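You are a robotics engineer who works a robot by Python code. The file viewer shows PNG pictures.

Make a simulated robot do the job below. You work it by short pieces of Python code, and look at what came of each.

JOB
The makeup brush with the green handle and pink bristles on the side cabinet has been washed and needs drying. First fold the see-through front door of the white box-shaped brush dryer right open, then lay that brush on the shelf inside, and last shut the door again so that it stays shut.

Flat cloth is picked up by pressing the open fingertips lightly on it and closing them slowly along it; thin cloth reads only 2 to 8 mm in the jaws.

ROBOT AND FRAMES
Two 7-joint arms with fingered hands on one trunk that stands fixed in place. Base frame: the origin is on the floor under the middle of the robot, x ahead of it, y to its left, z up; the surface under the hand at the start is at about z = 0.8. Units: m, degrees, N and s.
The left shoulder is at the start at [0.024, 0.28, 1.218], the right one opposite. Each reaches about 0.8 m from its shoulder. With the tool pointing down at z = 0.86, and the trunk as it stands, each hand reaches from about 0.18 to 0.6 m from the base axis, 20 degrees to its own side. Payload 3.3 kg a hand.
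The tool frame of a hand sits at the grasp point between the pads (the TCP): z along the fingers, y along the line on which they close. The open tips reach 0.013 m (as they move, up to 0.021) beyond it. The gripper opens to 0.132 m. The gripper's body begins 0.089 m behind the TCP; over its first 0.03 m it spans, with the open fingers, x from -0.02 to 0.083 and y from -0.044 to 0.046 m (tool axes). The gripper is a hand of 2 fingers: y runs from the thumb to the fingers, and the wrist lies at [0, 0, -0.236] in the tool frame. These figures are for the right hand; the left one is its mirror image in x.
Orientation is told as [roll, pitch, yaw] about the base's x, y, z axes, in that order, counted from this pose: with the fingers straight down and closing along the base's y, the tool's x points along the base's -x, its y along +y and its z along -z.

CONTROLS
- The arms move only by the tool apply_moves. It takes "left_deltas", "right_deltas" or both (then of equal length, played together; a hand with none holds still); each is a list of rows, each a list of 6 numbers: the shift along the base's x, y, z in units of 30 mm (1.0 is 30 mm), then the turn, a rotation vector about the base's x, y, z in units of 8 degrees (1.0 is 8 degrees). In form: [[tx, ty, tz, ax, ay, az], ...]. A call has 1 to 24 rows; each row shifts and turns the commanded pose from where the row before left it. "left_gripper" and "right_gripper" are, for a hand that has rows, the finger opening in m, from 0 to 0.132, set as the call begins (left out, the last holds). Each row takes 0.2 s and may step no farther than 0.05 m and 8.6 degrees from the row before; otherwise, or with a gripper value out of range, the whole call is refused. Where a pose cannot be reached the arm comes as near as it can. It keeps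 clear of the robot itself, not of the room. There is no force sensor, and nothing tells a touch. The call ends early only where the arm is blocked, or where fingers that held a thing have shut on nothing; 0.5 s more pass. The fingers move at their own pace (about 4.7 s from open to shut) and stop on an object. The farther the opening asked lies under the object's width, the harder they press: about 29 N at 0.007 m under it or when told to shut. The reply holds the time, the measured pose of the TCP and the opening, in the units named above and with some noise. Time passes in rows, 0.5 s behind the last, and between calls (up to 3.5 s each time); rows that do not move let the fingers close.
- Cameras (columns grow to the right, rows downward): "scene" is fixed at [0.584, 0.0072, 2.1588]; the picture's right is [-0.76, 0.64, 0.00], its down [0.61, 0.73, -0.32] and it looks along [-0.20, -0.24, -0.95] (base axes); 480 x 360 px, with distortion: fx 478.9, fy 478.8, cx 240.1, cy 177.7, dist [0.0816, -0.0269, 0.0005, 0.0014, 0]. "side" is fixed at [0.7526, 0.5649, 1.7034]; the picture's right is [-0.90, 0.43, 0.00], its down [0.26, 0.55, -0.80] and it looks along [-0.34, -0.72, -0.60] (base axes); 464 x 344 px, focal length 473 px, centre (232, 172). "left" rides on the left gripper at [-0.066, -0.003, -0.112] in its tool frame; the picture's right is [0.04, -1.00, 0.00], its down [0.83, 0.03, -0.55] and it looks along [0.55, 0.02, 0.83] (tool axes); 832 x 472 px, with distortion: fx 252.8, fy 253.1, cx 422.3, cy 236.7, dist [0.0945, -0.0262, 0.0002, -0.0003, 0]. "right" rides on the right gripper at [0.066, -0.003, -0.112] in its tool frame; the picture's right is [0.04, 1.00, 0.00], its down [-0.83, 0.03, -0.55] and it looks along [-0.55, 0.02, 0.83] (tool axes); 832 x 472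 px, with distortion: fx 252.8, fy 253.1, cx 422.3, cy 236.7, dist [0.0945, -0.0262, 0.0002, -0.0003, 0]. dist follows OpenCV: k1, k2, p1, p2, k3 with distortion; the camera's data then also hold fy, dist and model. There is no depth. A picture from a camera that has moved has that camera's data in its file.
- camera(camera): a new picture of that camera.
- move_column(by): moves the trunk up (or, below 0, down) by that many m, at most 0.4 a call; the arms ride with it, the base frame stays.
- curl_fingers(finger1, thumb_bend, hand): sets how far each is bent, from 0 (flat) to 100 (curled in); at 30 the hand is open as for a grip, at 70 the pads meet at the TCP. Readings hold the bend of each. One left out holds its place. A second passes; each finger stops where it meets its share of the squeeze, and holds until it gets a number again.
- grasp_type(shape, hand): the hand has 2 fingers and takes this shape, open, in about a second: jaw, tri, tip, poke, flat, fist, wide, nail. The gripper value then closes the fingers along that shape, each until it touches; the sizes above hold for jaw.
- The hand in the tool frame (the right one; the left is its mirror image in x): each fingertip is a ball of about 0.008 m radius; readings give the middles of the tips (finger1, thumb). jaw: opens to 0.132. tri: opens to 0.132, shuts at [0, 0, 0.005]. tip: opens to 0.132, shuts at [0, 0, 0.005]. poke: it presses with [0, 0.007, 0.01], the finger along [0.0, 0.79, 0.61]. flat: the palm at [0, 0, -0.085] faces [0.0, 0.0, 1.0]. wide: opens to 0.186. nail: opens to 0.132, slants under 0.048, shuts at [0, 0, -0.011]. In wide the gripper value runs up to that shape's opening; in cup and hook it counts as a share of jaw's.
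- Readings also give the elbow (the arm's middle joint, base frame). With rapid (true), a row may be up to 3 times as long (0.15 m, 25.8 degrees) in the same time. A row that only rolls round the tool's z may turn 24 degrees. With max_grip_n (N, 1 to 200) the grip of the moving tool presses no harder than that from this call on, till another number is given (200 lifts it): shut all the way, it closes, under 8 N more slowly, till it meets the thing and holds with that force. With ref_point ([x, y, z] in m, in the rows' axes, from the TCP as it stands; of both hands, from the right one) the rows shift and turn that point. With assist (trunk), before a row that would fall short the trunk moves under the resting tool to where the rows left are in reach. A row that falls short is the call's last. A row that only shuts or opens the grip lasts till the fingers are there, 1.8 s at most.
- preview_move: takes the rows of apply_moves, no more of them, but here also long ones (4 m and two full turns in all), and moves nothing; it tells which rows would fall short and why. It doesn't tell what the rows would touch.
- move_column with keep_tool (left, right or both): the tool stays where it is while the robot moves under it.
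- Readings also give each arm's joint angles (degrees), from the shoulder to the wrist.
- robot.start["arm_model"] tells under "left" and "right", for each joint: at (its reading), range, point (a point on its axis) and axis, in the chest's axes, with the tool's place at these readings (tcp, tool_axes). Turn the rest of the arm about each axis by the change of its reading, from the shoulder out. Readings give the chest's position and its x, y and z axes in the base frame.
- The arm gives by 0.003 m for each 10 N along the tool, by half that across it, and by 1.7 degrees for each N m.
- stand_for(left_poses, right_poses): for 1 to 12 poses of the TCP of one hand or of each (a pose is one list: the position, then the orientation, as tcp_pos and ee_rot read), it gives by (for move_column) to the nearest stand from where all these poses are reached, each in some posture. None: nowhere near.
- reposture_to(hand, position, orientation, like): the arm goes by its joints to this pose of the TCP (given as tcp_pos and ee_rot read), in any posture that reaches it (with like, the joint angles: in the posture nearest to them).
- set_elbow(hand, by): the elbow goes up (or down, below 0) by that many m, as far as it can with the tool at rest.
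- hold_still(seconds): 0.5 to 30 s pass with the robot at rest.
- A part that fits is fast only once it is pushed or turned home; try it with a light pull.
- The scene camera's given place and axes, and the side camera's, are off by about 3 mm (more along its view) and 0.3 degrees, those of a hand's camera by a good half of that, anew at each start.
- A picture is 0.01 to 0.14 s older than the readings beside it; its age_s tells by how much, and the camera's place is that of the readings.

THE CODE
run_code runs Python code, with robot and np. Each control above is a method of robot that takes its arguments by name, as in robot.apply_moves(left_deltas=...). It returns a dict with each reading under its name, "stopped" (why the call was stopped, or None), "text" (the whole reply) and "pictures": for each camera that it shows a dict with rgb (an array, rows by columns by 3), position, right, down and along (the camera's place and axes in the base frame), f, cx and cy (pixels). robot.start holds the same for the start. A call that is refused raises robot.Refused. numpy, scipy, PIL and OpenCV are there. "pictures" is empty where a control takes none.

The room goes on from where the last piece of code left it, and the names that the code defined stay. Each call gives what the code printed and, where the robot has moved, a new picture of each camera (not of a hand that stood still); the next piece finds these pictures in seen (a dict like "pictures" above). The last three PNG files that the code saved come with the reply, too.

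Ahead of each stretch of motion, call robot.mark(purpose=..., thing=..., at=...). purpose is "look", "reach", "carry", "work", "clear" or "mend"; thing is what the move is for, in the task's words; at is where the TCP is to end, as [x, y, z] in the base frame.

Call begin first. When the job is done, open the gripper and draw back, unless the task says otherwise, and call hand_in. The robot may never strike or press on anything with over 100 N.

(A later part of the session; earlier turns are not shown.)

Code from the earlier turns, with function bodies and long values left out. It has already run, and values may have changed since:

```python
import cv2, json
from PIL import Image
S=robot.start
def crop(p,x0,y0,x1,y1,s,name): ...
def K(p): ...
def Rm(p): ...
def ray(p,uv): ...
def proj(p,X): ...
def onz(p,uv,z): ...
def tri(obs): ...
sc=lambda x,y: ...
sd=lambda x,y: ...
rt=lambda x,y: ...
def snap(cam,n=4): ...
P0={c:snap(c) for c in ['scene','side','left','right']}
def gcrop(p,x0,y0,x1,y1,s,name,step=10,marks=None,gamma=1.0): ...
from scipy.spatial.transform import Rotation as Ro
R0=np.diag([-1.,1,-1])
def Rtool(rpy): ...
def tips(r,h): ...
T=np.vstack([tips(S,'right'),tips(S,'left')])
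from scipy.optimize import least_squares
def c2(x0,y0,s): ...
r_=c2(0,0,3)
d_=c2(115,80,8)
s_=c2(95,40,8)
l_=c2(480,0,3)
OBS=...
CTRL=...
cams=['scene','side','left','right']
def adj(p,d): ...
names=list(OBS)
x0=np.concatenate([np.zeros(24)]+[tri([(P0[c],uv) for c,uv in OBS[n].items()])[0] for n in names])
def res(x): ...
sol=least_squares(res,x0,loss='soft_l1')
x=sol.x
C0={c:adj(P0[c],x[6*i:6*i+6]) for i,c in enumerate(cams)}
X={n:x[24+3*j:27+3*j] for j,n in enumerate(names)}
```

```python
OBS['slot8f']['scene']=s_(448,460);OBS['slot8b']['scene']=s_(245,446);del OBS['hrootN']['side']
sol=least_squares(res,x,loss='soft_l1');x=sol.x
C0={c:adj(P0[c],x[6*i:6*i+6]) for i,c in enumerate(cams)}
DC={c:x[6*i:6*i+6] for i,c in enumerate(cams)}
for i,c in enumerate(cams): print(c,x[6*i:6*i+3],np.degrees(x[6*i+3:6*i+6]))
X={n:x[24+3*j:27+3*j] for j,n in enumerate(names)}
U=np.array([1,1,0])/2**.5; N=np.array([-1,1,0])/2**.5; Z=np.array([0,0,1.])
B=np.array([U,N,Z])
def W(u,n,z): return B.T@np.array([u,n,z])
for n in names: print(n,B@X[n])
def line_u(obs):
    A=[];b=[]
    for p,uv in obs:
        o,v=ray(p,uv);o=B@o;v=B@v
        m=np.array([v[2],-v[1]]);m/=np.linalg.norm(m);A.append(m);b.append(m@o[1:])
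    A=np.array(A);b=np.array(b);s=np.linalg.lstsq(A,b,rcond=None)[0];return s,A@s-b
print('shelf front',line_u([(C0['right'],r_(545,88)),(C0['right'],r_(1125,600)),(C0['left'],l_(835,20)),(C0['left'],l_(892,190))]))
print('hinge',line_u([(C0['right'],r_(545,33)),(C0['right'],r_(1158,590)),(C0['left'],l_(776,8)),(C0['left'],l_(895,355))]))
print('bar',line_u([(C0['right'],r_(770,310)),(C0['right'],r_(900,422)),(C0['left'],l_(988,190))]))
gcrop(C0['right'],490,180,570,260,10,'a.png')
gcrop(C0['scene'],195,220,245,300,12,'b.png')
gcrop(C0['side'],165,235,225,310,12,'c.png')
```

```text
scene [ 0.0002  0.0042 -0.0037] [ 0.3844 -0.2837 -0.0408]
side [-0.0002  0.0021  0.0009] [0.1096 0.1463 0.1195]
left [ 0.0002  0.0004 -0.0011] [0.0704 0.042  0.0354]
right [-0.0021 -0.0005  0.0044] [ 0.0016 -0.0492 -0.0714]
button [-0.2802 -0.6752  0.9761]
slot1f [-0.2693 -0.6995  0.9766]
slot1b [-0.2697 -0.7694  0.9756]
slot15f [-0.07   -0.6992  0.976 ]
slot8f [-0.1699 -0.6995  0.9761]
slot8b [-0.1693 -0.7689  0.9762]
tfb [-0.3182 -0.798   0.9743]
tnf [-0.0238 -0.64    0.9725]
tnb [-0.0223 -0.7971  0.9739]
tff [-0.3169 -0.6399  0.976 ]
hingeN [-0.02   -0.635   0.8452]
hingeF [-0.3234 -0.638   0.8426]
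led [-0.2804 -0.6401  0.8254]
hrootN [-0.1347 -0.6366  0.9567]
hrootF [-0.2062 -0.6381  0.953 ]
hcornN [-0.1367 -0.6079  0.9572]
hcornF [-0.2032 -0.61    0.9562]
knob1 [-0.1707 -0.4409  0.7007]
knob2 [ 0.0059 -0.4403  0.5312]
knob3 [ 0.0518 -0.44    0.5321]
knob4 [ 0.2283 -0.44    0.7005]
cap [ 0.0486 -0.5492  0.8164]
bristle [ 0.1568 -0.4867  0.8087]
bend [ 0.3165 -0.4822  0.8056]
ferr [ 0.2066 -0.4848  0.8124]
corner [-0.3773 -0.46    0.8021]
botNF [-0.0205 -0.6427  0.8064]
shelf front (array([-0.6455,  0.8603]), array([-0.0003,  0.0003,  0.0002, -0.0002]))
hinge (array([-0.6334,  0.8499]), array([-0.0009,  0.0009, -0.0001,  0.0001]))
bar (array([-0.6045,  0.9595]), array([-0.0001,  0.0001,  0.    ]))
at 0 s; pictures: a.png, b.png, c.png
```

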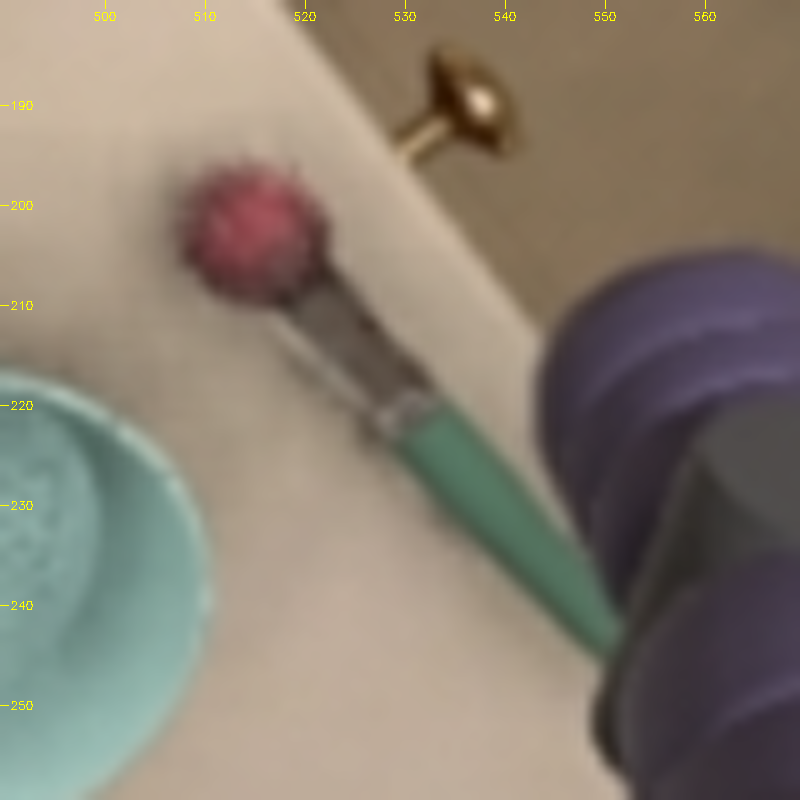

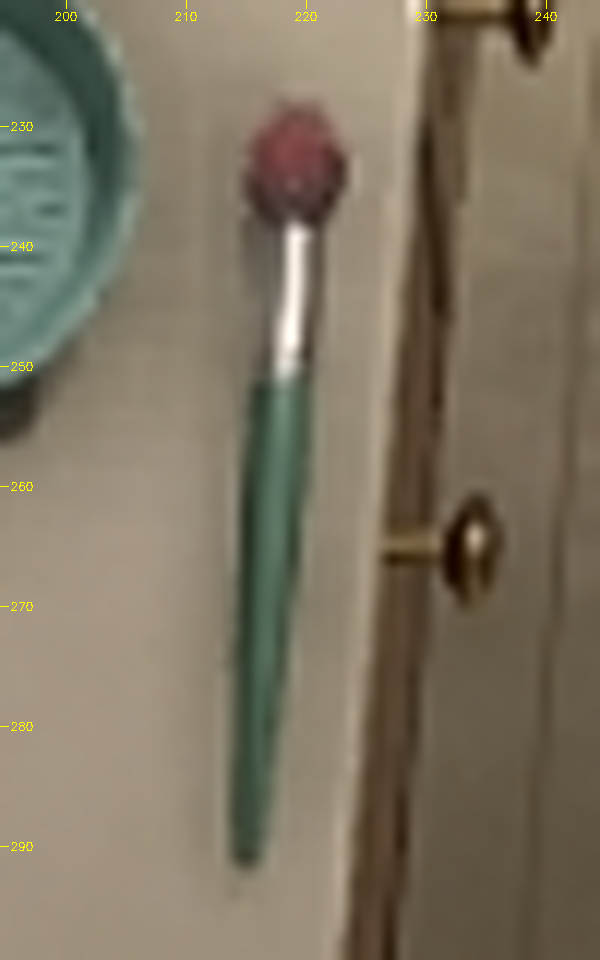

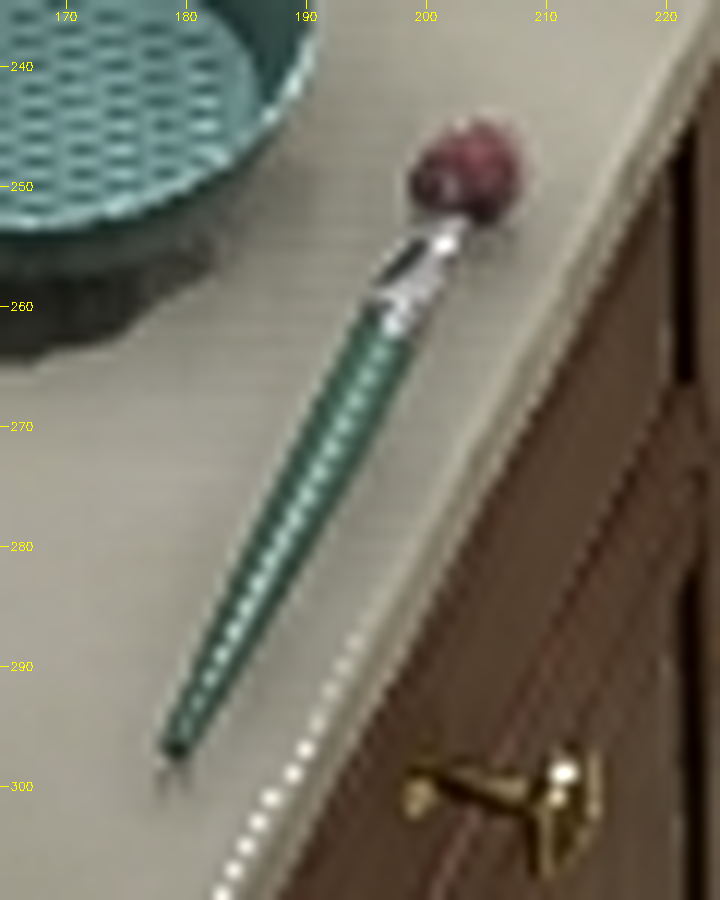

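```python
def rotU(deg): return Ro.from_rotvec(-U*np.radians(deg)).as_matrix()   # + : top of door comes outward
print(B@rotU(90)@Z)
Rdoor=lambda th: rotU(th)@Rtool([0,0,135])
Rbr=lambda th: rotU(th)@Rtool([0,0,45])
def rpy(R): return Ro.from_matrix(R@R0).as_euler('xyz',degrees=True)
def rows(p,R,poses):
    out=[]
    for q,Q in poses:
        out.append(list((q-p)/.03)+list(np.degrees(Ro.from_matrix(Q@R.T).as_rotvec())/8));p,R=q,Q
    return [[float(a) for a in r] for r in out]
cur=[np.array(S['right_tcp_pos']),Rtool(S['right_ee_rot'])]
H=W(-.170,-.6365,.844)
G=W(-.170,-.617,.963)
def arc(a,G=G,th0=-10): return (H+rotU(a)@(G-H),Rdoor(th0+a))
poses=[(G-Rdoor(-10)[:,2]*.05,Rdoor(-10))]+[arc(a) for a in range(0,91,15)]
e=poses[-1]; poses.append((e[0]-e[1][:,2]*.05,e[1]))
poses+=[(W(0.0,-.47,.93),rotU(40)@Rtool([0,0,90])),(W(.22,-.485,.87),Rbr(0)),(W(.22,-.485,.816),Rbr(0)),(W(.22,-.485,.88),Rbr(0)),(W(-.17,-.58,.92),Rbr(58)),(W(-.17,-.69,.88),Rbr(58))]
r=robot.preview_move(right_deltas=rows(*cur,poses));print(r['text'])
AM=S['arm_model']['right']
def fk(q,r=S):
    Rr=np.eye(3);t=np.zeros(3);pts=[]
    for i in range(7):
        a=np.array(AM['axis'][i]);a/=np.linalg.norm(a);p=np.array(AM['point'][i])
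        pts.append(Rr@p+t)
        Q=Ro.from_rotvec(a*np.radians(q[i]-AM['at'][i])).as_matrix()
        t=t+Rr@(p-Q@p);Rr=Rr@Q
    Cx=np.array(r['chest axes']).T;c=np.array(r['chest position'])
    return c+Cx@(Rr@AM['tcp']+t),Cx@Rr@np.array(AM['tool_axes']).T,[c+Cx@p for p in pts]
lo,hi=np.array(AM['range']).T
def ik(p,R,q0,r=S,w=2e-5):
    def f(q):
        a,Q,_=fk(q,r);return np.r_[a-p,.3*Ro.from_matrix(Q@R.T).as_rotvec(),w*(q-q0),w*30*((q-(lo+hi)/2)/((hi-lo)/2))**3]
    s=least_squares(f,np.clip(q0,lo+.1,hi-.1),bounds=(lo,hi));return s.x,np.linalg.norm(s.fun[:6])
q=np.array(AM['at'])
for p,R in poses:
    q,e=ik(p,R,q);print(np.round(q),round(e,4),fk(q)[2][3],fk(q)[2][5])
```

```text
[-0.  1.  0.]
right hand would fall short: row 5, 6, 7, 8, 9, 10, 11, 12, 13, 14, 15 (row 5: joint 4 at its end (1 is at the shoulder); short by 0.011 m and 5.0 degrees; another posture of the arm reaches the last pose; with assist the robot looks for a place from which the rows are in reach)
right fingertips at the last pose, as now bent (base frame): [[0.342, -0.581, 0.816], [0.397, -0.637, 0.942]]
[-33. 146. -25.  84. -19.  59. -99.] 0.0 [ 0.1786 -0.4538  1.3959] [ 0.3513 -0.5916  1.2449]
[ -37.  141.  -20.   87.  -21.   50. -100.] 0.0 [ 0.183  -0.4707  1.3737] [ 0.3451 -0.5855  1.1957]
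[-21. 139. -22. 114. -27.  19. -96.] 0.0 [ 0.1301 -0.4802  1.4034] [ 0.2803 -0.5206  1.1893]
[-17. 134. -22. 134. -32. -14. -89.] 0.0 [ 0.1098 -0.4971  1.3949] [ 0.2188 -0.4591  1.1593]
[-43. 147. -25. 144.  -9. -51. -81.] 0.0112 [ 0.2089 -0.45    1.3691] [ 0.1734 -0.413   1.1043]
[ -66.  114.    1.  144.  -12.  -90. -107.] 0.0111 [ 0.1435 -0.5481  1.2357] [ 0.1292 -0.3702  1.0342]
[-66. 113.   2. 144. -23. -97. -97.] 0.0731 [ 0.1396 -0.5499  1.2341] [ 0.1206 -0.3773  1.0326]
[ -66.  112.    2.  143.  -29. -103.  -91.] 0.1422 [ 0.1373 -0.551   1.2331] [ 0.1161 -0.3863  1.0284]
[ -66.  109.    2.  144.  -33. -104.  -89.] 0.1586 [ 0.1235 -0.5566  1.2273] [ 0.1052 -0.3863  1.0295]
[-66. 146.  -9. 144.  31. -77. -70.] 0.1134 [ 0.2558 -0.448   1.2834] [ 0.1827 -0.3326  1.0589]
[-66. 147.  49. 100. -47.  11.  22.] 0.111 [ 0.2679 -0.422   1.2988] [ 0.4115 -0.285   1.1411]
[-66. 147.  41. 102. -38.   8.  22.] 0.1345 [ 0.2676 -0.4244  1.2955] [ 0.4003 -0.2979  1.1123]
[-66. 147.  51. 100. -49.  11.  22.] 0.1075 [ 0.2679 -0.4215  1.2995] [ 0.4133 -0.2828  1.1472]
[-66.  92.  24. 142. -40. -90. -20.] 0.0 [ 0.0553 -0.572   1.2013] [ 0.1482 -0.3887  1.0452]
[-60. 118.  -5. 116.   4. -67. -29.] 0.0 [ 0.155  -0.5406  1.2551] [ 0.2261 -0.4664  1.0053]
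at 0 s; pictures: scene, side
```

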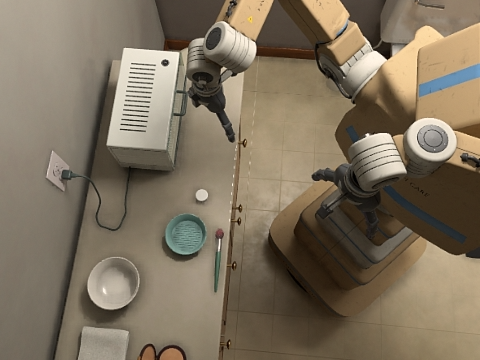

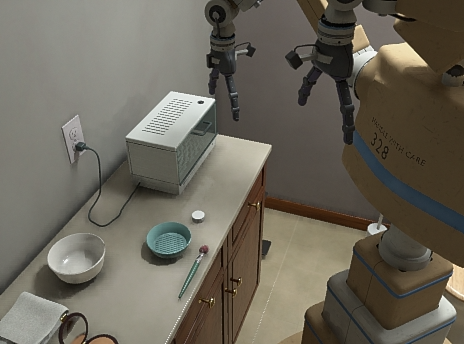

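```python
def interp(p,R,q,Q,ds=.025,da=7):
    rv=Ro.from_matrix(Q@R.T).as_rotvec()
    n=int(max(1,np.ceil(np.linalg.norm(q-p)/ds),np.ceil(np.degrees(np.linalg.norm(rv))/da)))
    return [(p+(q-p)*i/n,Ro.from_rotvec(rv*i/n).as_matrix()@R) for i in range(1,n+1)]
def P6(p,R): return [float(a) for a in list(p)+list(rpy(R))]
print(robot.stand_for(right_poses=[P6(*poses[i]) for i in (0,1,3,4,5,6,7,8,11,13,14)])['text'])
for h in (0.06,.12,.16,.2):
    r=dict(S);r['chest position']=np.array(S['chest position'])+[0,0,h]
    q=np.array(AM['at']);p,R=cur[0]+[0,0,h],cur[1]
    print('h',h)
    for a,Q in poses:
        em=0
        for b,Rb in interp(p,R,a,Q,.04,10):
            q,e=ik(b,Rb,q,r);em=max(em,e)
        p,R=a,Q
        print(np.round(q),round(em,4),fk(q,r)[2][3])
```

```text
by: None
h 0.06
[ -40.  134.   -6.   81.  -42.   48. -112.] 0.0 [ 0.1776 -0.4939  1.4072]
[ -47.  130.   -2.   83.  -39.   41. -110.] 0.0 [ 0.1819 -0.5058  1.3794]
[ -29.  122.   -8.  110.  -42.    8. -102.] 0.0 [ 0.1247 -0.5303  1.3933]
[-27. 116. -10. 130. -43. -25. -93.] 0.0 [ 0.108  -0.5445  1.3737]
[-57. 120.   3. 139. -42. -61. -77.] 0.0 [ 0.1655 -0.532   1.3313]
[ -66.  112.    0.  139.  -10.  -82. -111.] 0.0407 [ 0.1348 -0.5521  1.2921]
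[ -66.  114.    0.  139.  -16.  -88. -102.] 0.1136 [ 0.1437 -0.548   1.2958]
[-66. 115.   0. 138. -21. -94. -96.] 0.1841 [ 0.1484 -0.5458  1.2978]
[-66. 108.   2. 144. -30. -99. -93.] 0.1949 [ 0.1189 -0.5583  1.2854]
[-66. 147.  -6. 144.  13. -73. -52.] 0.1689 [ 0.2593 -0.4426  1.3447]
[-66. 147.  40. 102. -37.   8.  22.] 0.1375 [ 0.2675 -0.4247  1.3552]
[-66. 147.  33. 104. -30.   5.  22.] 0.1681 [ 0.2669 -0.4269  1.3528]
[-66. 147.  42. 102. -38.   8.  22.] 0.1492 [ 0.2676 -0.4242  1.3557]
[-66. 120.  -1. 135. -12. -86. -11.] 0.1088 [ 0.17   -0.5336  1.3069]
[-66. 115.  -2. 111.   8. -61. -33.] 0.0362 [ 0.1502 -0.5448  1.2986]
h 0.12
[ -51.  131.   -2.   79.  -35.   43. -109.] 0.0 [ 0.1922 -0.5019  1.4312]
[ -60.  129.    2.   79.  -31.   37. -107.] 0.0 [ 0.1996 -0.5072  1.4001]
[ -46.  121.   -2.  106.  -33.    3. -102.] 0.0 [ 0.153  -0.5315  1.4177]
[-49. 115.  -1. 123. -32. -31. -97.] 0.0 [ 0.1384 -0.5449  1.3936]
[ -66.  109.    2.  130.  -11.  -61. -112.] 0.0147 [ 0.1244 -0.5563  1.3477]
[ -66.   99.   -3.  130.   15.  -67. -144.] 0.0797 [ 0.0761 -0.5693  1.3273]
[ -66.  111.   -2.  133.   -1.  -77. -118.] 0.1546 [ 0.1306 -0.5538  1.3503]
[ -66.  115.   -2.  133.   -9.  -84. -106.] 0.2264 [ 0.1471 -0.5464  1.3573]
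[ -66.  109.    1.  140.  -21.  -91. -100.] 0.2357 [ 0.125  -0.5561  1.3479]
[-66. 147.  24. 134. -50. -43.  -5.] 0.2077 [ 0.2657 -0.4304  1.4098]
[-66. 147.  33. 104. -29.   5.  22.] 0.1718 [ 0.2669 -0.4271  1.4126]
[-66. 147.  27. 106. -23.   3.  21.] 0.208 [ 0.2662 -0.429   1.4109]
[-66. 147.  34. 104. -30.   5.  22.] 0.186 [ 0.267  -0.4267  1.413 ]
[-66. 116.  -3. 128.   3. -75. -28.] 0.1427 [ 0.1515 -0.5442  1.3591]
[-66. 110.  -2. 108.  10. -53. -38.] 0.0841 [ 0.1283 -0.5548  1.3493]
h 0.16
[ -59.  130.    0.   77.  -29.   40. -106.] 0.0 [ 0.2036 -0.5028  1.4445]
[-66. 132.  -4.  79. -15.  35. -98.] 0.009 [ 0.2153 -0.4979  1.426 ]
[-58. 127.  -4. 101. -20.   2. -98.] 0.0 [ 0.188  -0.5158  1.44  ]
[-65. 122.   1. 117. -20. -32. -97.] 0.0 [ 0.1764 -0.5289  1.4138]
[ -66.  101.    0.  125.   -2.  -55. -127.] 0.0417 [ 0.0873 -0.5672  1.372 ]
[  47.   51. -147.  103.   77.  -78. -172.] 0.0702 [ 0.1478 -0.4983  1.2233]
[  29.   31. -147.   65.   84.  -90. -167.] 0.0303 [ 0.1243 -0.416   1.1364]
[  13.   19. -140.   32.   68.  -91. -151.] 0.0117 [ 0.0634 -0.36    1.0973]
[   7.   13. -145.   24.   84.  -97. -166.] 0.0001 [ 0.0309 -0.3307  1.0881]
[  46.   43. -110.  117.   41. -101. -125.] 0.0449 [ 0.1824 -0.4603  1.2067]
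[  46.  -10.   -6.   31.   12.  -77. -136.] 0.0 [ 0.2473 -0.2272  1.1942]
[  51.   -9.   -7.   12.    0.  -60. -124.] 0.0157 [ 0.2621 -0.2343  1.2117]
[  44.   -7.   -8.   37.   -4.  -81. -120.] 0.0012 [ 0.2429 -0.2409  1.1855]
[  50.   54. -147.  100.   84.  -76.  -90.] 0.0158 [ 0.1481 -0.5064  1.2358]
[  38.   61. -110.   79.   31.  -57.  -63.] 0.0 [ 0.1169 -0.5219  1.2375]
h 0.2
[-66. 133.  -5.  76. -15.  38. -98.] 0.007 [ 0.2178 -0.4954  1.4671]
[ -66.  129.   -3.   83.  -16.   28. -100.] 0.0381 [ 0.2042 -0.5082  1.4613]
[-66. 126.  -0.  98. -17.  -0. -99.] 0.0216 [ 0.1918 -0.5184  1.4561]
[ -66.  116.    1.  114.  -15.  -30. -105.] 0.0299 [ 0.155  -0.5423  1.4406]
[ -66.   95.   -0.  121.    2.  -49. -136.] 0.071 [ 0.0573 -0.5717  1.3994]
[  37.   47. -139.   93.   77.  -76. -172.] 0.0001 [ 0.1305 -0.4818  1.2312]
[  26.   29. -147.   62.   78.  -89. -160.] 0.0016 [ 0.114  -0.4075  1.1679]
[  11.   13. -133.   19.   27.  -82. -116.] 0.0001 [ 0.0529 -0.3261  1.1287]
[  10.   13. -139.   28.   41.  -94. -126.] 0.0 [ 0.0478 -0.3277  1.1285]
[  39.   41. -105.  108.   37.  -94. -124.] 0.0 [ 0.165  -0.4509  1.2235]
[  52.   -9.   -7.   12.    0.  -62. -124.] 0.0092 [ 0.2657 -0.2336  1.2572]
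[  47.   -8.   -8.   12.    0.  -55. -124.] 0.0358 [ 0.2514 -0.2365  1.2367]
[  53.   -9.   -7.   12.   -0.  -64. -124.] 0.0195 [ 0.2683 -0.2331  1.2614]
[   6.   52.  -85.   91.   76.  -56. -112.] 0.0 [ 0.0449 -0.4952  1.2177]
[ 12.  50. -70.  65.  36. -42. -85.] 0.0 [ 0.072  -0.4875  1.2142]
at 0 s; pictures: scene, side
```

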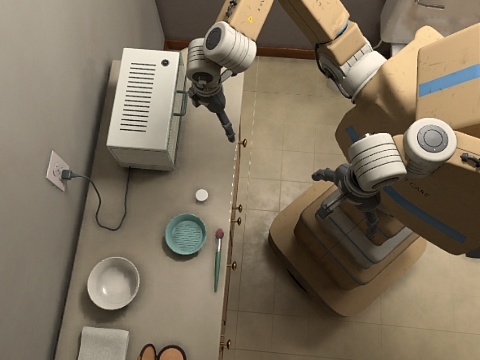

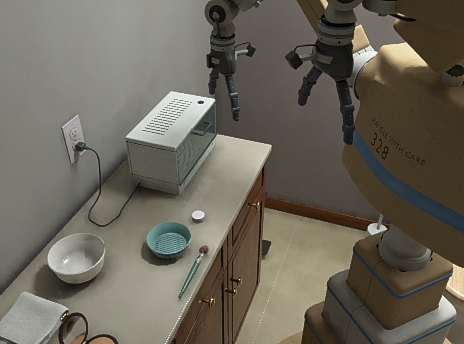

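```python
for i in range(len(poses)):
    print(i,B@poses[i][0],robot.stand_for(right_poses=[P6(*poses[i])])['text'])
rng=np.random.default_rng(0)
def sols(p,R,h,n=25):
    r=dict(S);r['chest position']=np.array(S['chest position'])+[0,0,h]
    out=[]
    for k in range(n):
        q,e=ik(p,R,rng.uniform(lo,hi),r,w=3e-6)
        if e<.002: out.append(np.r_[q,fk(q,r)[2][3]*100])
    return np.array(sorted(out,key=lambda a:a[-1]))
import time;t=time.time()
for h in (0,.08):
  for i in (1,4,7,11,14):
    print('h',h,'pose',i);print(np.round(sols(*poses[i],h,14)).astype(int))
print(time.time()-t)
```

```text
0 [-0.17   -0.6257  1.0122] by: 0.0
1 [-0.17  -0.617  0.963] by: 0.0
2 [-0.17   -0.5869  0.9539] by: 0.0
3 [-0.17   -0.5601  0.9373] by: 0.0
4 [-0.17   -0.5386  0.9144] by: 0.1
5 [-0.17   -0.5237  0.8866] by: 0.1
6 [-0.17   -0.5165  0.856 ] by: 0.0
7 [-0.17   -0.5175  0.8245] by: 0.0
8 [-0.17   -0.4683  0.8332] by: 0.0
9 [ 0.   -0.47  0.93] by: 0.0
10 [ 0.22  -0.485  0.87 ] by: -0.1
11 [ 0.22  -0.485  0.816] by: -0.2
12 [ 0.22  -0.485  0.88 ] by: -0.1
13 [-0.17 -0.58  0.92] by: 0.0
14 [-0.17 -0.69  0.88] by: 0.0
h 0 pose 1
[[ 130   62 -145   73  -84   29 -133   16  -53  129]
 [ 130   62 -145   73  -84   29 -133   16  -53  129]
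 [ 110   19  105   73   83   30  -44   28  -40  130]
 [ -44  121   22   76  -75   35 -129   16  -52  131]
 [ -37  131   -1   83  -52   45 -117   16  -50  135]
 [ -39  145  -26   88  -10   51  -94   19  -46  138]
 [ 139   31  147   88    4   51  -86   20  -45  138]
 [ -40  147  -30   88   -2   51  -90   20  -45  138]]
h 0 pose 4
[]
h 0 pose 7
[[-30  25 -36 106  84  -8 114 -10 -39  97]
 [-35 -23  25 113  12   9  92 -12 -18  98]
 [-35 -23  25 113  12   9  92 -12 -18  98]]
h 0 pose 11
[[  56  -16  -11   34   72  -90  172   27  -20  108]
 [  56  -16  -11   34   73  -90  172   27  -20  108]
 [  65  -21   16   21   79  -67  159   28  -19  112]
 [  82   -2 -101   26  -77    5  -16   31  -25  116]
 [  84  -22  108   34   72   13  120   30  -20  117]
 [  87  -23  118   40   67   19  114   30  -19  118]
 [  91  -23  130   46   58   26  104   30  -19  120]
 [  92    0 -135   49  -54   28   13   32  -26  120]
 [  97   -2 -147   55  -41   34   25   32  -26  122]]
h 0 pose 14
[[   3   -6   46  116    4  -55  172    5  -27   93]
 [  44  -22   92  116  -12  -56  130   22  -20  101]
 [  48  -22   97  116  -13  -56  126   23  -20  102]
 [  52  -22  101  116  -14  -57  122   24  -20  104]
 [  70  -16  121  116  -19  -59  103   29  -22  110]
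 [  78  -11  130  116  -20  -60   94   30  -25  113]
 [ -25   77  -17  116   21  -64  -89    2  -56  114]
 [ -22   80  -22  116   20  -64  -86    2  -57  115]
 [ -18   82  -27  116   20  -64  -83    3  -57  116]
 [ 167   97  147  116   19  -65  -81    4  -57  116]
 [  69   86 -120  116   17  -65  -70    6  -57  119]
 [  95   85 -147  116   16  -66  -66    7  -57  120]]
h 0.08 pose 1
[[ 100   67 -114   67  -84   16 -136   16  -54  131]
 [ 100   67 -114   67  -84   16 -136   16  -54  131]
 [ 103   67 -120   68  -81   18 -135   16  -54  131]
 [ 100   20  112   71   76   23  -45   29  -41  132]
 [ 114   64 -139   72  -73   25 -130   16  -54  133]
 [ 103   21  117   73   69   27  -49   28  -41  134]
 [ 114   26  132   80   45   37  -63   27  -43  138]
 [ -51  133   -8   83  -26   41 -103   20  -50  140]
 [ -57  147  -32   84   16   42  -80   24  -45  140]]
h 0.08 pose 4
[[ -25    9   19  135   27  -82   98   -8  -34  103]
 [  19  -22   88  135  -75  -83  120   11  -20  103]
 [ -27   16   12  135   40  -82   96   -8  -37  104]
 [ -24   42  -16  135   84  -84   88   -4  -47  108]
 [ -24   42  -16  135   84  -84   88   -4  -47  108]
 [  -1   78  -27  135  -77  -64  -91    5  -56  122]
 [   5   79  -34  135  -74  -64  -91    5  -56  123]
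 [  85   -9  126  135   50  -63  -65   31  -26  125]
 [  59   83  -96  135  -64  -64  -89    8  -57  126]
 [  79   82 -118  135  -61  -63  -89    9  -57  127]
 [  90   81 -131  135  -59  -63  -88    9  -57  128]]
h 0.08 pose 7
[[-20  21 -42  75  84  -8 134  -6 -37 103]
 [-27  12 -23  81  69   5 127  -9 -33 103]
 [ 25 -23 139  76 -82  -6  43  12 -18 104]
 [ 25 -23 139  76 -82  -6  43  12 -18 104]
 [-30 -10  13  88  30  21 105 -10 -23 104]
 [-24 -23  36  90   3  24  90  -7 -18 104]
 [-24 -23  36  90   3  24  90  -7 -18 104]]
h 0.08 pose 11
[[  43   -7   -8   43   -5  -86 -119   24  -24  110]
 [  47   -4   -9   37  -30  -82  -96   25  -26  111]
 [  48   -3  -10   36  -32  -81  -94   25  -26  112]
 [  56  -17    9   19   48  -66 -172   27  -20  116]
 [  77   -8 -147   25  -45   38   13   30  -22  120]
 [  79  -15  147   32   38   38   92   30  -22  121]
 [  79  -15  147   32   38   38   92   30  -22  121]]
h 0.08 pose 14
[[   3   -9   50  101   -1  -38  172    5  -26  101]
 [   6  -11   54  101   -3  -38  169    6  -25  101]
 [ -15   17   18  101   17  -41 -157   -2  -37  102]
 [ -18   27    9  101   23  -43 -146   -3  -42  104]
 [  29  -20   86  101  -17  -41  144   16  -21  105]
 [ -19   45   -9  100   30  -47 -127   -2  -48  109]
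 [  64  -10  133  100  -33  -50  106   27  -25  115]
 [ 170  117  143  100   35  -54 -104    2  -53  115]
 [  -9   64  -38  100   35  -54 -103    2  -54  115]
 [   5   70  -59  100   35  -57  -92    5  -55  118]
 [  28   74  -88  100   34  -60  -81    7  -55  120]
 [  41   74 -104  100   33  -61  -75    9  -55  121]
 [  76   68 -147  100   26  -65  -54   14  -55  124]
 [  76   68 -147  100   26  -65  -54   14  -55  124]]
11.496223211288452
at 0 s; pictures: scene, side
```

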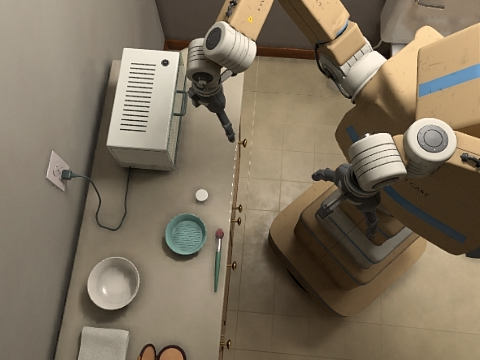

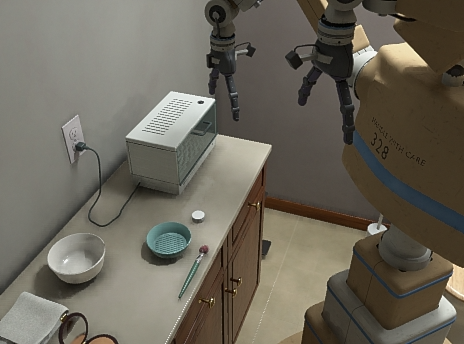

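```python
def ontool(p,uv,r,xv,h='right'):
    o,v=ray(p,uv);R=Rtool(r[h+'_ee_rot']);o=R.T@(o-r[h+'_tcp_pos']);v=R.T@v;return o+v*(xv-o[0])/v[0]
for uv,xv in [((579,229),.0105),((597,277),.0125),((258,216),.0105),((244,263),.0125),((565,215),0),((277,211),0)]: print(ontool(P0['right'],uv,S,xv))
Rd=lambda th: rotU(th)@Rtool([0,0,-45])
def rotN(deg): return Ro.from_rotvec(-N*np.radians(deg)).as_matrix()  # + : wrist leans to -u
print(B@rotN(20)@Z)
Rb=lambda th,ps,yaw=45: rotU(th)@rotN(ps)@Rtool([0,0,yaw])
Gc=W(-.170,-.618,.955)
def arc2(a,th,Rf=Rd,tz=.011): 
    R=Rf(th);return (H+rotU(a)@(Gc-H)-R[:,2]*tz,R)
def seq(th0,th1,ps,yaw,Rf=Rd):
    o=[arc2(a,th0+(th1-th0)*a/90,Rf) for a in range(0,91,15)]
    o=[(o[0][0]-o[0][1][:,2]*.06,o[0][1])]+o+[(o[-1][0]-o[-1][1][:,2]*.045,o[-1][1])]
    o+=[(W(.22,-.485,.88),Rb(0,ps,yaw)),(W(.22,-.485,.816),Rb(0,ps,yaw)),(W(.22,-.485,.88),Rb(0,ps,yaw)),(W(-.17,-.58,.92),Rb(55,ps,yaw)),(W(-.17,-.69,.88),Rb(55,ps,yaw))]
    return o
for h in (0,.05):
  for th0,ps,yaw in ((40,20,45),(40,20,-135)):
    r=dict(S);r['chest position']=np.array(S['chest position'])+[0,0,h]
    ps_=seq(th0,75,ps,yaw)
    q=np.array([0,75,-30,120,0,-60,10.]);p,R=ps_[0]
    print('h',h,th0,ps,yaw)
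    for a,Q in ps_:
        em=0
        for b,Rb_ in interp(p,R,a,Q,.04,10):
            q,e=ik(b,Rb_,q,r,w=2e-5);em=max(em,e)
        p,R=a,Q
        print(np.round(q),round(em,4),fk(q,r)[2][3])
```

```text
[ 0.0105  0.0651 -0.0211]
[ 0.0125  0.0536 -0.0523]
[ 0.0105 -0.0643 -0.0198]
[ 0.0125 -0.0514 -0.051 ]
[0.     0.078  0.0108]
[ 0.     -0.0708  0.0039]
[-0.342   0.      0.9397]
h 0 40 20 45
[-12. 147. -26. 144. -27. -31.  98.] 0.0199 [ 0.1043 -0.4504  1.4416]
[-20. 132. -20. 138. -35. -40.  95.] 0.0 [ 0.1176 -0.5031  1.3833]
[-39. 147. -24. 144. -17. -58. 104.] 0.0086 [ 0.1981 -0.4496  1.3817]
[-20. 102. -33. 144.   3. -82.  42.] 0.0242 [ 0.0641 -0.5692  1.2513]
[  91.   78. -147.  144.  -30. -102.   75.] 0.0163 [ 0.1006 -0.563   1.1924]
[  48.   74. -109.  141.  -41. -115.   83.] 0.0013 [ 0.0959 -0.5543  1.1384]
[  71.   59. -147.  131.  -23. -115.   90.] 0.0261 [ 0.1701 -0.5229  1.1378]
[  63.   50. -147.  118.  -18. -115.   92.] 0.0395 [ 0.188  -0.4961  1.1029]
[  64.   52. -147.  124.  -18. -115.   91.] 0.0731 [ 0.1842 -0.5022  1.1093]
[  93.   30. -106.   85.  -56.   -1.   11.] 0.0562 [ 0.2912 -0.4027  1.2169]
[  84.   28. -107.   78.  -49.   -4.    5.] 0.0 [ 0.2922 -0.3932  1.1755]
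[  92.   30. -103.   85.  -57.   -2.   10.] 0.0 [ 0.2907 -0.4036  1.2119]
[  80.  111. -144.  137.   41.  -37. -102.] 0.0001 [-0.0674 -0.5589  1.2107]
[  71.   97. -126.  110.   25.  -30.  -75.] 0.0 [ 0.0085 -0.5733  1.2049]
h 0 40 20 -135
[-12. 147. -26. 144. -27. -31.  98.] 0.0199 [ 0.1043 -0.4504  1.4416]
[-20. 132. -20. 138. -35. -40.  95.] 0.0 [ 0.1176 -0.5031  1.3833]
[-39. 147. -24. 144. -17. -58. 104.] 0.0086 [ 0.1981 -0.4496  1.3817]
[-20. 102. -33. 144.   3. -82.  42.] 0.0242 [ 0.0641 -0.5692  1.2513]
[  91.   78. -147.  144.  -30. -102.   75.] 0.0163 [ 0.1006 -0.563   1.1924]
[  48.   74. -109.  141.  -41. -115.   83.] 0.0013 [ 0.0959 -0.5543  1.1384]
[  71.   59. -147.  131.  -23. -115.   90.] 0.0261 [ 0.1701 -0.5229  1.1378]
[  63.   50. -147.  118.  -18. -115.   92.] 0.0395 [ 0.188  -0.4961  1.1029]
[  64.   52. -147.  124.  -18. -115.   91.] 0.0731 [ 0.1842 -0.5022  1.1093]
[  33.  -10.    0.   91.   14. -108.   36.] 0.054 [ 0.1989 -0.2303  0.9868]
[ 28. -12.   4.  84.  14. -96.  32.] 0.0 [ 0.1808 -0.223   0.9758]
[  33.  -10.   -1.   90.   17. -108.   34.] 0.0 [ 0.1995 -0.2326  0.9868]
[  19.   -9.   64.  137.   77. -110. -104.] 0.0 [ 0.1261 -0.2593  0.9428]
[  58.    1.   96.  107.   60.  -91. -131.] 0.0 [ 0.2668 -0.3137  1.0551]
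h 0.05 40 20 45
[-30. 147. -27. 144. -16. -46.  99.] 0.0095 [ 0.17   -0.4507  1.4558]
[-35. 131. -17. 134. -26. -48.  92.] 0.0 [ 0.1559 -0.5078  1.3974]
[-54. 140.  -9. 140. -35. -67. 117.] 0.0001 [ 0.2213 -0.4735  1.367 ]
[-61. 118.  -5. 141.  -9. -87.  74.] 0.0 [ 0.1557 -0.5406  1.3024]
[-66. 114.   1. 142. -18. -92.  80.] 0.0351 [ 0.1462 -0.5468  1.2869]
[-66. 113.   2. 143. -21. -93.  81.] 0.0775 [ 0.142  -0.5489  1.2851]
[-66. 113.   1. 141. -22. -93.  82.] 0.1191 [ 0.1421 -0.5488  1.2851]
[-66. 114.   0. 139. -20. -93.  83.] 0.159 [ 0.146  -0.5469  1.2868]
[-66. 109.   2. 144. -28. -97.  85.] 0.1666 [ 0.1227 -0.5569  1.277 ]
[-66. 147.  34. 104. -21.   1.  22.] 0.157 [ 0.267  -0.4266  1.3431]
[-66. 147.  27. 106. -13.  -2.  21.] 0.124 [ 0.2661 -0.4293  1.3406]
[-66. 147.  34. 104. -21.   1.  22.] 0.1006 [ 0.267  -0.4266  1.3431]
[ -60.   89.  -25.  127.   69.  -36. -102.] 0.0544 [ 0.0234 -0.5724  1.2362]
[-32.  83. -27. 101.  30. -27. -78.] 0.0 [ 0.0194 -0.5688  1.2119]
h 0.05 40 20 -135
[-30. 147. -27. 144. -16. -46.  99.] 0.0095 [ 0.17   -0.4507  1.4558]
[-35. 131. -17. 134. -26. -48.  92.] 0.0 [ 0.1559 -0.5078  1.3974]
[-54. 140.  -9. 140. -35. -67. 117.] 0.0001 [ 0.2213 -0.4735  1.367 ]
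[-61. 118.  -5. 141.  -9. -87.  74.] 0.0 [ 0.1557 -0.5406  1.3024]
[-66. 114.   1. 142. -18. -92.  80.] 0.0351 [ 0.1462 -0.5468  1.2869]
[-66. 113.   2. 143. -21. -93.  81.] 0.0775 [ 0.142  -0.5489  1.2851]
[-66. 113.   1. 141. -22. -93.  82.] 0.1191 [ 0.1421 -0.5488  1.2851]
[-66. 114.   0. 139. -20. -93.  83.] 0.159 [ 0.146  -0.5469  1.2868]
[-66. 109.   2. 144. -28. -97.  85.] 0.1666 [ 0.1227 -0.5569  1.277 ]
[-66. 134.  31. 106. -15.   2. 172.] 0.1543 [ 0.2298 -0.4814  1.3265]
[-66. 136.  21. 110.  -4.  -5. 172.] 0.1797 [ 0.2345 -0.4766  1.3261]
[-66. 134.  31. 106. -15.   2. 172.] 0.1656 [ 0.2298 -0.4814  1.3265]
[-60.  89. -25. 127.  69. -36.  78.] 0.1258 [ 0.0233 -0.5724  1.2362]
[-32.  83. -27. 101.  30. -27. 102.] 0.0 [ 0.0193 -0.5688  1.2118]
at 0 s; pictures: none, as the robot has not moved
```

```python
AX=np.array(AM['axis']);AX/=np.linalg.norm(AX,axis=1)[:,None];PT=np.array(AM['point']);AT=np.array(AM['at'])
def rod(a,t):
    Kx=np.array([[0,-a[2],a[1]],[a[2],0,-a[0]],[-a[1],a[0],0]]);return np.eye(3)+np.sin(t)*Kx+(1-np.cos(t))*Kx@Kx
TA=np.array(AM['tool_axes']).T;TP=np.array(AM['tcp'])
def fkj(q,c,Cx):
    Rr=Cx.copy();t=c.copy();pts=[];ax=[]
    for i in range(7):
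        pts.append(Rr@PT[i]+t);ax.append(Rr@AX[i])
        Q=rod(AX[i],np.radians(q[i]-AT[i]));t=t+Rr@(PT[i]-Q@PT[i]);Rr=Rr@Q
    p=Rr@TP+t;pts=np.array(pts);ax=np.array(ax)
    return p,Rr@TA,pts,np.vstack([np.cross(ax,p-pts).T,ax.T])
Cx0=np.array(S['chest axes']).T;c0=np.array(S['chest position'])
def conv(q,p,R,c,it=30):
    for k in range(it):
        a,Q,pts,J=fkj(q,c,Cx0);e=np.r_[p-a,cv2.Rodrigues(R@Q.T)[0].ravel()]
        if np.linalg.norm(e)<2e-4:return q,pts,J
        d=J.T@np.linalg.solve(J@J.T+1e-5*np.eye(6),e);q=q+np.degrees(d)*min(1,.4/np.abs(d).max())
    return None,None,None
def swiv(pts):
    s,e,w=pts[1],pts[3],pts[5];a=(w-s)/np.linalg.norm(w-s)
    o=np.cross(a,Z) if False else -U-a*(a@-U);o/=np.linalg.norm(o);f=np.cross(o,a)
    if f@(Z-N)<0:f=-f
    return np.degrees(np.arctan2((e-s)@f,(e-s)@o))
def curve(p,R,h,q0):
    c=c0+[0,0,h];q,pts,J=conv(np.array(q0,float),p,R,c,80)
    if q is None:return []
    out=[]
    for sg in(1,-1):
        qq,pp,JJ=q,pts,J;prev=None;o=[]
        for k in range(40):
            nv=np.linalg.svd(JJ)[2][-1]
            if prev is None: nv=nv*sg
            elif nv@prev<0:nv=-nv
            prev=nv;qq,pp,JJ=conv(qq+nv*6,p,R,c)
            if qq is None:break
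            if k%4==1:o.append(np.r_[swiv(pp),qq,pp[3]*100,min((qq-lo).min(),(hi-qq).min())])
        out=o[::-1] if sg==1 else out+o
    return np.array(out)
for h in (.06,.12):
  for a,th in((0,55),(30,62),(60,68),(90,75)):
    cv=curve(*arc2(a,th),h,[-20,40,-30,120,40,-40,-20])
    print('h',h,a,th)
    if len(cv):print(np.round(cv[(cv[:,-1]>-5)&(cv[:,2]>0)]).astype(int))
```

```text
h 0.06 0 55
[[-18 -24  49 -16 134  80 -67 -82  -3 -50 109   4]
 [-34 -26  36  -3 134  66 -66 -86  -6 -45 105  10]
 [-50 -24  21   8 134  51 -66 -91  -6 -39 102  10]
 [-67 -19   7  19 135  37 -65 -96  -5 -33 100   9]]
h 0.06 30 62
[[-19 -29  37 -27 135  88 -42 -90  -7 -45 106  -4]
 [-32 -34  26 -14 135  73 -41 -90 -10 -40 104   9]
 [-47 -35  14  -2 136  56 -41 -91 -12 -35 103   8]
 [-61 -34   1   9 136  40 -40 -92 -12 -29 102   8]]
h 0.06 60 68
[[-12 -30  33 -37 120  87 -25 -75  -9 -42 105  -3]
 [-26 -37  23 -23 122  72 -21 -77 -12 -39 105  12]
 [-41 -40  11 -10 123  57 -18 -80 -14 -33 104  21]]
h 0.06 90 75
[[-14 -25  26 -41  93  83 -14 -56  -8 -39 102   1]
 [-28 -31  18 -26  96  71  -6 -61 -10 -36 103  13]
 [-42 -35   8 -12  99  57   1 -67 -12 -32 103  27]]
h 0.12 0 55
[[  32   27   72 -100  121   86  -68  -35    7  -55  123   -2]
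 [  26   12   72  -82  121   83  -67  -38    5  -55  122    1]
 [  19   -2   69  -63  121   79  -65  -41    3  -55  121    5]
 [  10  -15   65  -45  122   73  -63  -45    0  -54  119   11]
 [  -2  -25   56  -28  122   66  -61  -51   -3  -52  117   18]
 [ -17  -30   44  -12  123   56  -58  -59   -6  -48  114   21]
 [ -34  -30   30    0  124   44  -55  -67   -8  -43  111   20]
 [ -52  -27   15   12  124   32  -53  -76   -8  -36  108   20]
 [ -69  -22    1   24  124   20  -51  -84   -6  -30  106   20]]
h 0.12 30 62
[[-10 -27  40 -34 119  81 -39 -69  -7 -45 112   3]
 [-25 -33  29 -19 120  68 -35 -73 -10 -42 111  16]
 [-40 -35  17  -6 121  53 -32 -77 -12 -36 110  23]
 [-55 -35   4   6 122  38 -30 -81 -12 -31 109  22]]
h 0.12 60 68
[[-11 -26  30 -40 102  81 -23 -60  -8 -41 110   3]
 [-26 -32  22 -25 104  68 -17 -64 -11 -38 109  16]
 [-40 -36  11 -11 106  54 -11 -69 -13 -33 109  30]]
h 0.12 90 75
[[ -7 -14  24 -57  66  87 -21 -36  -3 -38 107  -3]
 [-20 -19  19 -41  70  78 -10 -41  -5 -36 107   6]
 [-33 -24  13 -25  74  68   1 -48  -7 -33 107  16]
 [-46 -27   5 -11  78  56   9 -57  -9 -30 107  28]]
at 0 s; pictures: none, as the robot has not moved
```

```python
h=.10
for name,(p,R),q0 in [('pre',(arc2(0,52,Rdoor)[0]-Rdoor(52)[:,2]*.05,Rdoor(52)),[-30,40,-8,130,50,-60,118]),
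   ('grip',arc2(0,52,Rdoor),[-30,40,-8,130,50,-60,118]),
   ('grip40',arc2(0,40,Rdoor),[-30,40,-8,130,50,-60,118]),
   ('pick',(W(.22,-.485,.816),Rb(0,20,-135)),[40,10,-20,70,-30,-70,80]),
   ('pick30',(W(.22,-.485,.816),Rb(0,30,-135)),[40,10,-20,70,-30,-70,80]),
   ('place',(W(-.17,-.68,.88),Rb(55,20,-135)),[-18,27,9,101,23,-43,34])]:
    cv=curve(p,R,h,q0);print(name);print(np.round(cv[(cv[:,-1]>-5)&(cv[:,2]>-5)]).astype(int))
p,R=arc2(0,52,Rdoor);p=p-R[:,2]*.05
q1=conv(np.array([-30,42,-8,130,55,-60,118.]),p,R,c0+[0,0,h])[0];print(q1)
for s in np.linspace(0,1,11):
    a,Q,pts,_=fkj(AT+(q1-AT)*s,c0+[0,0,h],Cx0);print(round(s,1),B@a,B@Q[:,2],B@Q[:,1],pts[3])
```

```text
pre
[[-60 -21  13   4 141  73 -65  60  -5 -35 104   3]
 [-72 -19   1  15 140  55 -65  63  -5 -30 103   4]]
grip
[[  41   74   80 -146  127   62  -73  172    8  -56  127    0]
 [  37   59   81 -129  127   63  -72  168    7  -57  127    4]
 [  34   43   82 -111  127   63  -72  164    6  -57  126    8]
 [  31   26   81  -93  127   63  -72  162    5  -57  125   10]
 [  27   11   81  -76  127   63  -71  159    4  -56  124   13]
 [  23   -5   78  -58  127   62  -71  155    3  -56  123   17]
 [  16  -19   74  -40  127   61  -70  149    1  -56  122   17]
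 [   4  -29   65  -23  128   57  -68  140   -2  -54  119   16]
 [ -12  -32   51   -9  128   51  -66  129   -5  -50  114   16]
 [ -31  -31   35    2  128   42  -64  117   -8  -45  110   16]
 [ -49  -27   20   12  128   33  -63  106   -8  -39  106   16]
 [ -67  -21    5   23  129   23  -62   96   -6  -32  104   15]]
grip40
[[-92   2  -4  56 127 -43 -83 122   5 -28 102  17]
 [-87  -2  -3  48 128 -24 -83 112   3 -29 102  16]
 [-83  -6   0  40 128  -4 -83 101   1 -30 102  16]
 [-78  -8   4  33 128  15 -83  90   0 -32 103  16]
 [-74 -10   8  25 127  35 -83  80   0 -34 103  17]
 [-69 -10  14  18 127  54 -84  69   0 -36 104  17]
 [-63  -9  20  10 126  74 -85  59   1 -39 104  10]]
pick
[[ 50  65  22 -95  58 -45  -8 166  28 -36 119   6]
 [ 37  58  22 -78  55 -51 -16 155  26 -36 117  17]
 [ 23  52  20 -61  53 -56 -26 144  25 -36 115  28]
 [  8  46  17 -44  52 -58 -36 132  24 -35 113  26]
 [ -9  40  13 -28  52 -57 -47 120  23 -33 111  27]
 [-26  35   8 -13  54 -54 -58 106  21 -32 109  30]
 [-42  31   3  -2  58 -46 -66  91  20 -29 108  26]
 [-55  28  -3   6  61 -34 -72  74  18 -27 107  20]]
pick30
[[  58   69   28 -113   69  -22   -5  174   27  -40  120   -2]
 [  45   61   30  -95   68  -31   -9  163   25  -40  118    9]
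 [  32   53   30  -78   66  -38  -14  152   24  -40  116   20]
 [  18   45   28  -60   65  -44  -21  141   22  -39  113   31]
 [   4   38   24  -43   63  -49  -28  130   21  -38  111   35]
 [ -11   33   18  -27   62  -52  -37  118   19  -36  109   32]
 [ -28   28   12  -11   62  -52  -47  104   18  -33  107   32]
 [ -44   25    4    3   63  -49  -56   90   17  -30  106   27]
 [ -60   23   -3   14   65  -41  -64   73   16  -27  106   20]]
place
[[  51   58   74 -140   90   49  -33  116    9  -56  124    7]
 [  44   44   77 -121   90   46  -31  111    8  -56  124   26]
 [  39   30   78 -103   91   43  -29  108    6  -56  124   41]
 [  35   15   78  -84   91   40  -27  105    5  -56  123   44]
 [  30    0   77  -66   92   37  -26  102    4  -56  122   47]
 [  24  -13   74  -47   92   33  -24   98    2  -56  122   51]
 [  15  -25   69  -29   93   28  -22   92    0  -55  120   41]
 [   3  -32   61  -11   93   19  -19   84   -3  -53  118   34]
 [ -12  -33   50    3   94    8  -18   73   -6  -51  115   33]
 [ -28  -30   39   16   94   -4  -17   62   -7  -47  111   36]
 [ -45  -25   27   28   94  -16  -19   51   -6  -43  108   41]
 [ -62  -18   18   41   93  -28  -22   39   -4  -39  105   41]
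 [ -78   -9    9   54   91  -39  -27   28   -1  -35  103   32]
 [ -95    0    3   67   90  -48  -33   17    3  -32  103   26]
 [-112   11   -1   82   89  -56  -40    6    8  -30  103   22]
 [-129   22   -3   97   87  -62  -49   -5   12  -30  104   20]
 [-146   32   -2  111   86  -66  -58  -18   17  -30  106   18]
 [-162   42    0  124   86  -65  -66  -32   20  -31  109   19]
 [-177   51    3  134   88  -59  -74  -49   23  -32  111   13]
 [ 172   57    5  139   90  -47  -78  -67   25  -33  114    8]]
[-20.2945  20.2766  -2.803  140.7883  84.7928 -64.3725  58.9538]
0.0 [-0.0634 -0.5125  1.2182] [ 0.0001 -0.0025 -1.    ] [ 0.7076  0.7066 -0.0017] [ 0.1039 -0.4608  1.5336]
0.1 [-0.0099 -0.5289  1.1831] [ 0.2952  0.0042 -0.9554] [0.62   0.76   0.1949] [ 0.0967 -0.5052  1.4906]
0.2 [ 0.0499 -0.5354  1.176 ] [ 0.5988  0.0032 -0.8009] [0.5251 0.7536 0.3955] [ 0.0861 -0.5395  1.4398]
0.3 [ 0.0983 -0.5438  1.1995] [ 0.8421 -0.0452 -0.5373] [0.4153 0.69   0.5928] [ 0.0724 -0.5622  1.3835]
0.4 [ 0.1182 -0.5644  1.2429] [ 0.9613 -0.1726 -0.2143] [0.275  0.5713 0.7732] [ 0.0561 -0.5722  1.3242]
0.5 [ 0.0994 -0.6001  1.2847] [ 0.9208 -0.3813  0.0809] [0.0875 0.4043 0.9104] [ 0.0379 -0.5691  1.2647]
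0.6 [ 0.0435 -0.6431  1.3005] [ 0.7311 -0.6334  0.2532] [-0.1534  0.2089  0.9658] [ 0.0186 -0.553   1.2077]
0.7 [-0.0351 -0.6768  1.2728] [ 0.4522 -0.8593  0.2388] [-0.4324  0.0229  0.9014] [-0.0007 -0.5246  1.1558]
0.8 [-0.1128 -0.6823  1.1995] [ 0.1782 -0.9833  0.0358] [-0.7079 -0.1029  0.6988] [-0.0191 -0.4852  1.1112]
0.9 [-0.1638 -0.6466  1.0963] [ 0.006  -0.9576 -0.2879] [-0.9184 -0.1193  0.3773] [-0.0354 -0.4366  1.0759]
1.0 [-0.17   -0.5699  0.9926] [-0.     -0.788  -0.6156] [-1. -0. -0.] [-0.0487 -0.381   1.0514]
at 0 s; pictures: none, as the robot has not moved
```

```python
def track(q,plist,h):
    out=[]
    for p,R in plist:
        q2,pts,J=conv(q.copy(),p,R,c0+[0,0,h])
        if q2 is None: break
        q=q2;out.append(np.r_[swiv(pts),q,min((q-lo).min(),(hi-q).min()),1000*np.linalg.svd(J*np.r_[1,1,1,.3,.3,.3][:,None])[1][-1]])
    return np.array(out)
for h in (.10,.14,.17):
  for th0 in (25,40,55):
    p,R=arc2(0,th0,Rdoor);pre=(p-R[:,2]*.045,R)
    cv=curve(p,R,h,[-30,65,-20,120,20,-55,120])
    if not len(cv): continue
    k=np.argmin(abs(cv[:,0]+15));q=cv[k,1:8]
    t0=track(q,interp(p,R,*pre,.01),h)
    t=track(q,[arc2(a,th0+(75-th0)*a/90,Rdoor) for a in range(0,91,3)],h)
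    print('h',h,'th0',th0);print(np.round(np.vstack([t0[-1:],t[::6]])).astype(int))
    q1=t0[-1,1:8];pp=np.array([fkj(AT+(q1-AT)*s,c0+[0,0,h],Cx0)[0] for s in np.linspace(0,1,21)])
    d=pp[-1]-pp[0];d/=np.linalg.norm(d);print('dev',np.linalg.norm(np.cross(pp-pp[0],d),axis=1).max(),'minz',pp[:,2].min(),pp[-1,2])
```

```text
h 0.1 th0 25
[[ -15    8   63   13  124 -116  -36  258  -86   48]
 [ -18    3   57   15  113 -107  -47  243  -71   54]
 [ -14  -10   52   17  128 -106  -61  252  -80   26]
 [  82  -77  131  -11  133   27  -79  241  -69   14]
 [ 101 -100  147   -4  126   28 -100  258  -86   58]
 [ 101 -118  150    7  111   29 -111  256  -84   93]
 [  98 -133  153   17   90   30 -115  252  -80  102]]
dev 0.05954439071579378 minz 1.0057538180427135 1.0057538180427135
h 0.1 th0 40
[[   7   -1   69   -1  138 -109  -56  278 -106   17]
 [ -10  -17   56   19  125  -83  -64  235  -63   23]
 [  58  -71  111   -6  132   38  -76  208  -36    8]
 [ 116  -96  159  -23  130   55  -96  252  -80   42]
 [ 116 -109  161  -13  121   54 -110  251  -79   73]
 [ 112 -122  160   -4  106   53 -117  246  -74   93]
 [ 105 -134  159    6   86   52 -117  239  -68   90]]
dev 0.07069128311736825 minz 0.9979112655679269 0.9979112655679269
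h 0.1 th0 55
[[-38 -27  28  -8 138  77 -58  79   6  25]
 [-23 -30  41  -7 127  56 -60 114  17  28]
 [-27 -32  32 -13 128  67 -47 102  16  51]
 [-27 -34  27 -19 124  69 -33 103  15  76]
 [-26 -35  23 -23 114  69 -21 109  15 101]
 [-28 -32  19 -25 100  68 -11 117  16 105]
 [-32 -27  14 -25  82  68  -1 127  16  88]]
dev 0.17692167069100737 minz 0.987120499824184 0.987120499824184
h 0.14 th0 25
[[  -6   -3   65   10  120 -100  -42  250  -78   43]
 [ -10   -5   59   11  109  -87  -49  232  -60   51]
 [ -11  -25   51   17  123  -66  -65  219  -47   23]
 [  14  -16   63  -51  123   70  -66  140   14   22]
 [   7  -16   47  -57  111   88  -47  124   -4   67]
 [   4  -15   35  -60   90   88  -34  134   -4   95]
 [ -10  -11   21  -59   55   85  -21  152   -1   60]]
dev 0.06101616841813811 minz 1.0057538142470546 1.0057538142470546
h 0.14 th0 40
[[ -15  -14   49   19  130 -100  -68  246  -74   14]
 [ -14  -28   50   17  121  -43  -66  199  -27   26]
 [  14  -20   67  -41  124   57  -67  150   20   18]
 [   5  -18   50  -51  118   86  -52  121   -2   53]
 [   3  -18   41  -55  105   88  -39  124   -4   86]
 [   0  -17   32  -57   86   87  -29  134   -3   93]
 [ -13  -12   20  -55   56   84  -18  150    0   61]]
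dev 0.0564238327258049 minz 0.9979320871702946 0.9979320871702946
h 0.14 th0 55
[[-28 -32  32 -11 130  65 -53 101  14  39]
 [-23 -30  38  -9 119  49 -53 122  25  44]
 [-25 -31  31 -15 119  61 -42 112  23  66]
 [-26 -33  26 -20 113  64 -29 112  20  92]
 [-27 -32  21 -23 103  65 -17 117  19 108]
 [-30 -28  16 -24  87  66  -7 125  18  95]
 [-39 -21   9 -23  66  65   5 135  19  68]]
dev 0.18253353195436842 minz 0.9871205558208502 0.9871205558208502
h 0.17 th0 25
[[-12  -5  57  14 115 -97 -49 241 -69  48]
 [-16  -8  52  14 105 -80 -54 220 -48  54]
 [-11 -30  49  11 119 -37 -65 196 -24  29]
 [  9 -21  57 -44 117  59 -62 146  25  33]
 [  3 -19  42 -51 103  78 -44 132   6  79]
 [ -3 -16  30 -54  80  80 -29 140   4  92]
 [-33  -8  12 -50  36  78 -11 161   6  35]]
dev 0.07143466673257068 minz 1.0057540360146586 1.0057540360146586
h 0.17 th0 40
[[-18 -31  45  21 127 -45 -70 197 -25  15]
 [ -8 -30  53   6 116 -19 -64 186 -14  34]
 [  8 -23  60 -36 118  51 -63 150  22  30]
 [  1 -21  46 -45 111  76 -49 129   8  64]
 [ -2 -20  37 -49  97  80 -35 131   4  97]
 [ -8 -17  26 -51  75  79 -23 141   5  85]
 [-34  -9  11 -47  37  77  -8 159   7  36]]
dev 0.10206193612635005 minz 0.9978846837401929 0.9978846837401929
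h 0.17 th0 55
[[-11 -28  44 -27 122  72 -52 115  12  47]
 [ -7 -25  48 -25 112  55 -52 135  29  51]
 [-10 -26  41 -31 110  68 -42 124  16  73]
 [-12 -26  34 -35 103  73 -31 123  11  97]
 [-15 -24  27 -38  91  74 -21 128  10 101]
 [-21 -20  19 -38  72  74 -12 138  10  80]
 [-41 -12   9 -34  42  72   2 151  12  40]]
dev 0.18488875285199105 minz 0.9871206920193223 0.9871206920193223
at 0 s; pictures: none, as the robot has not moved
```

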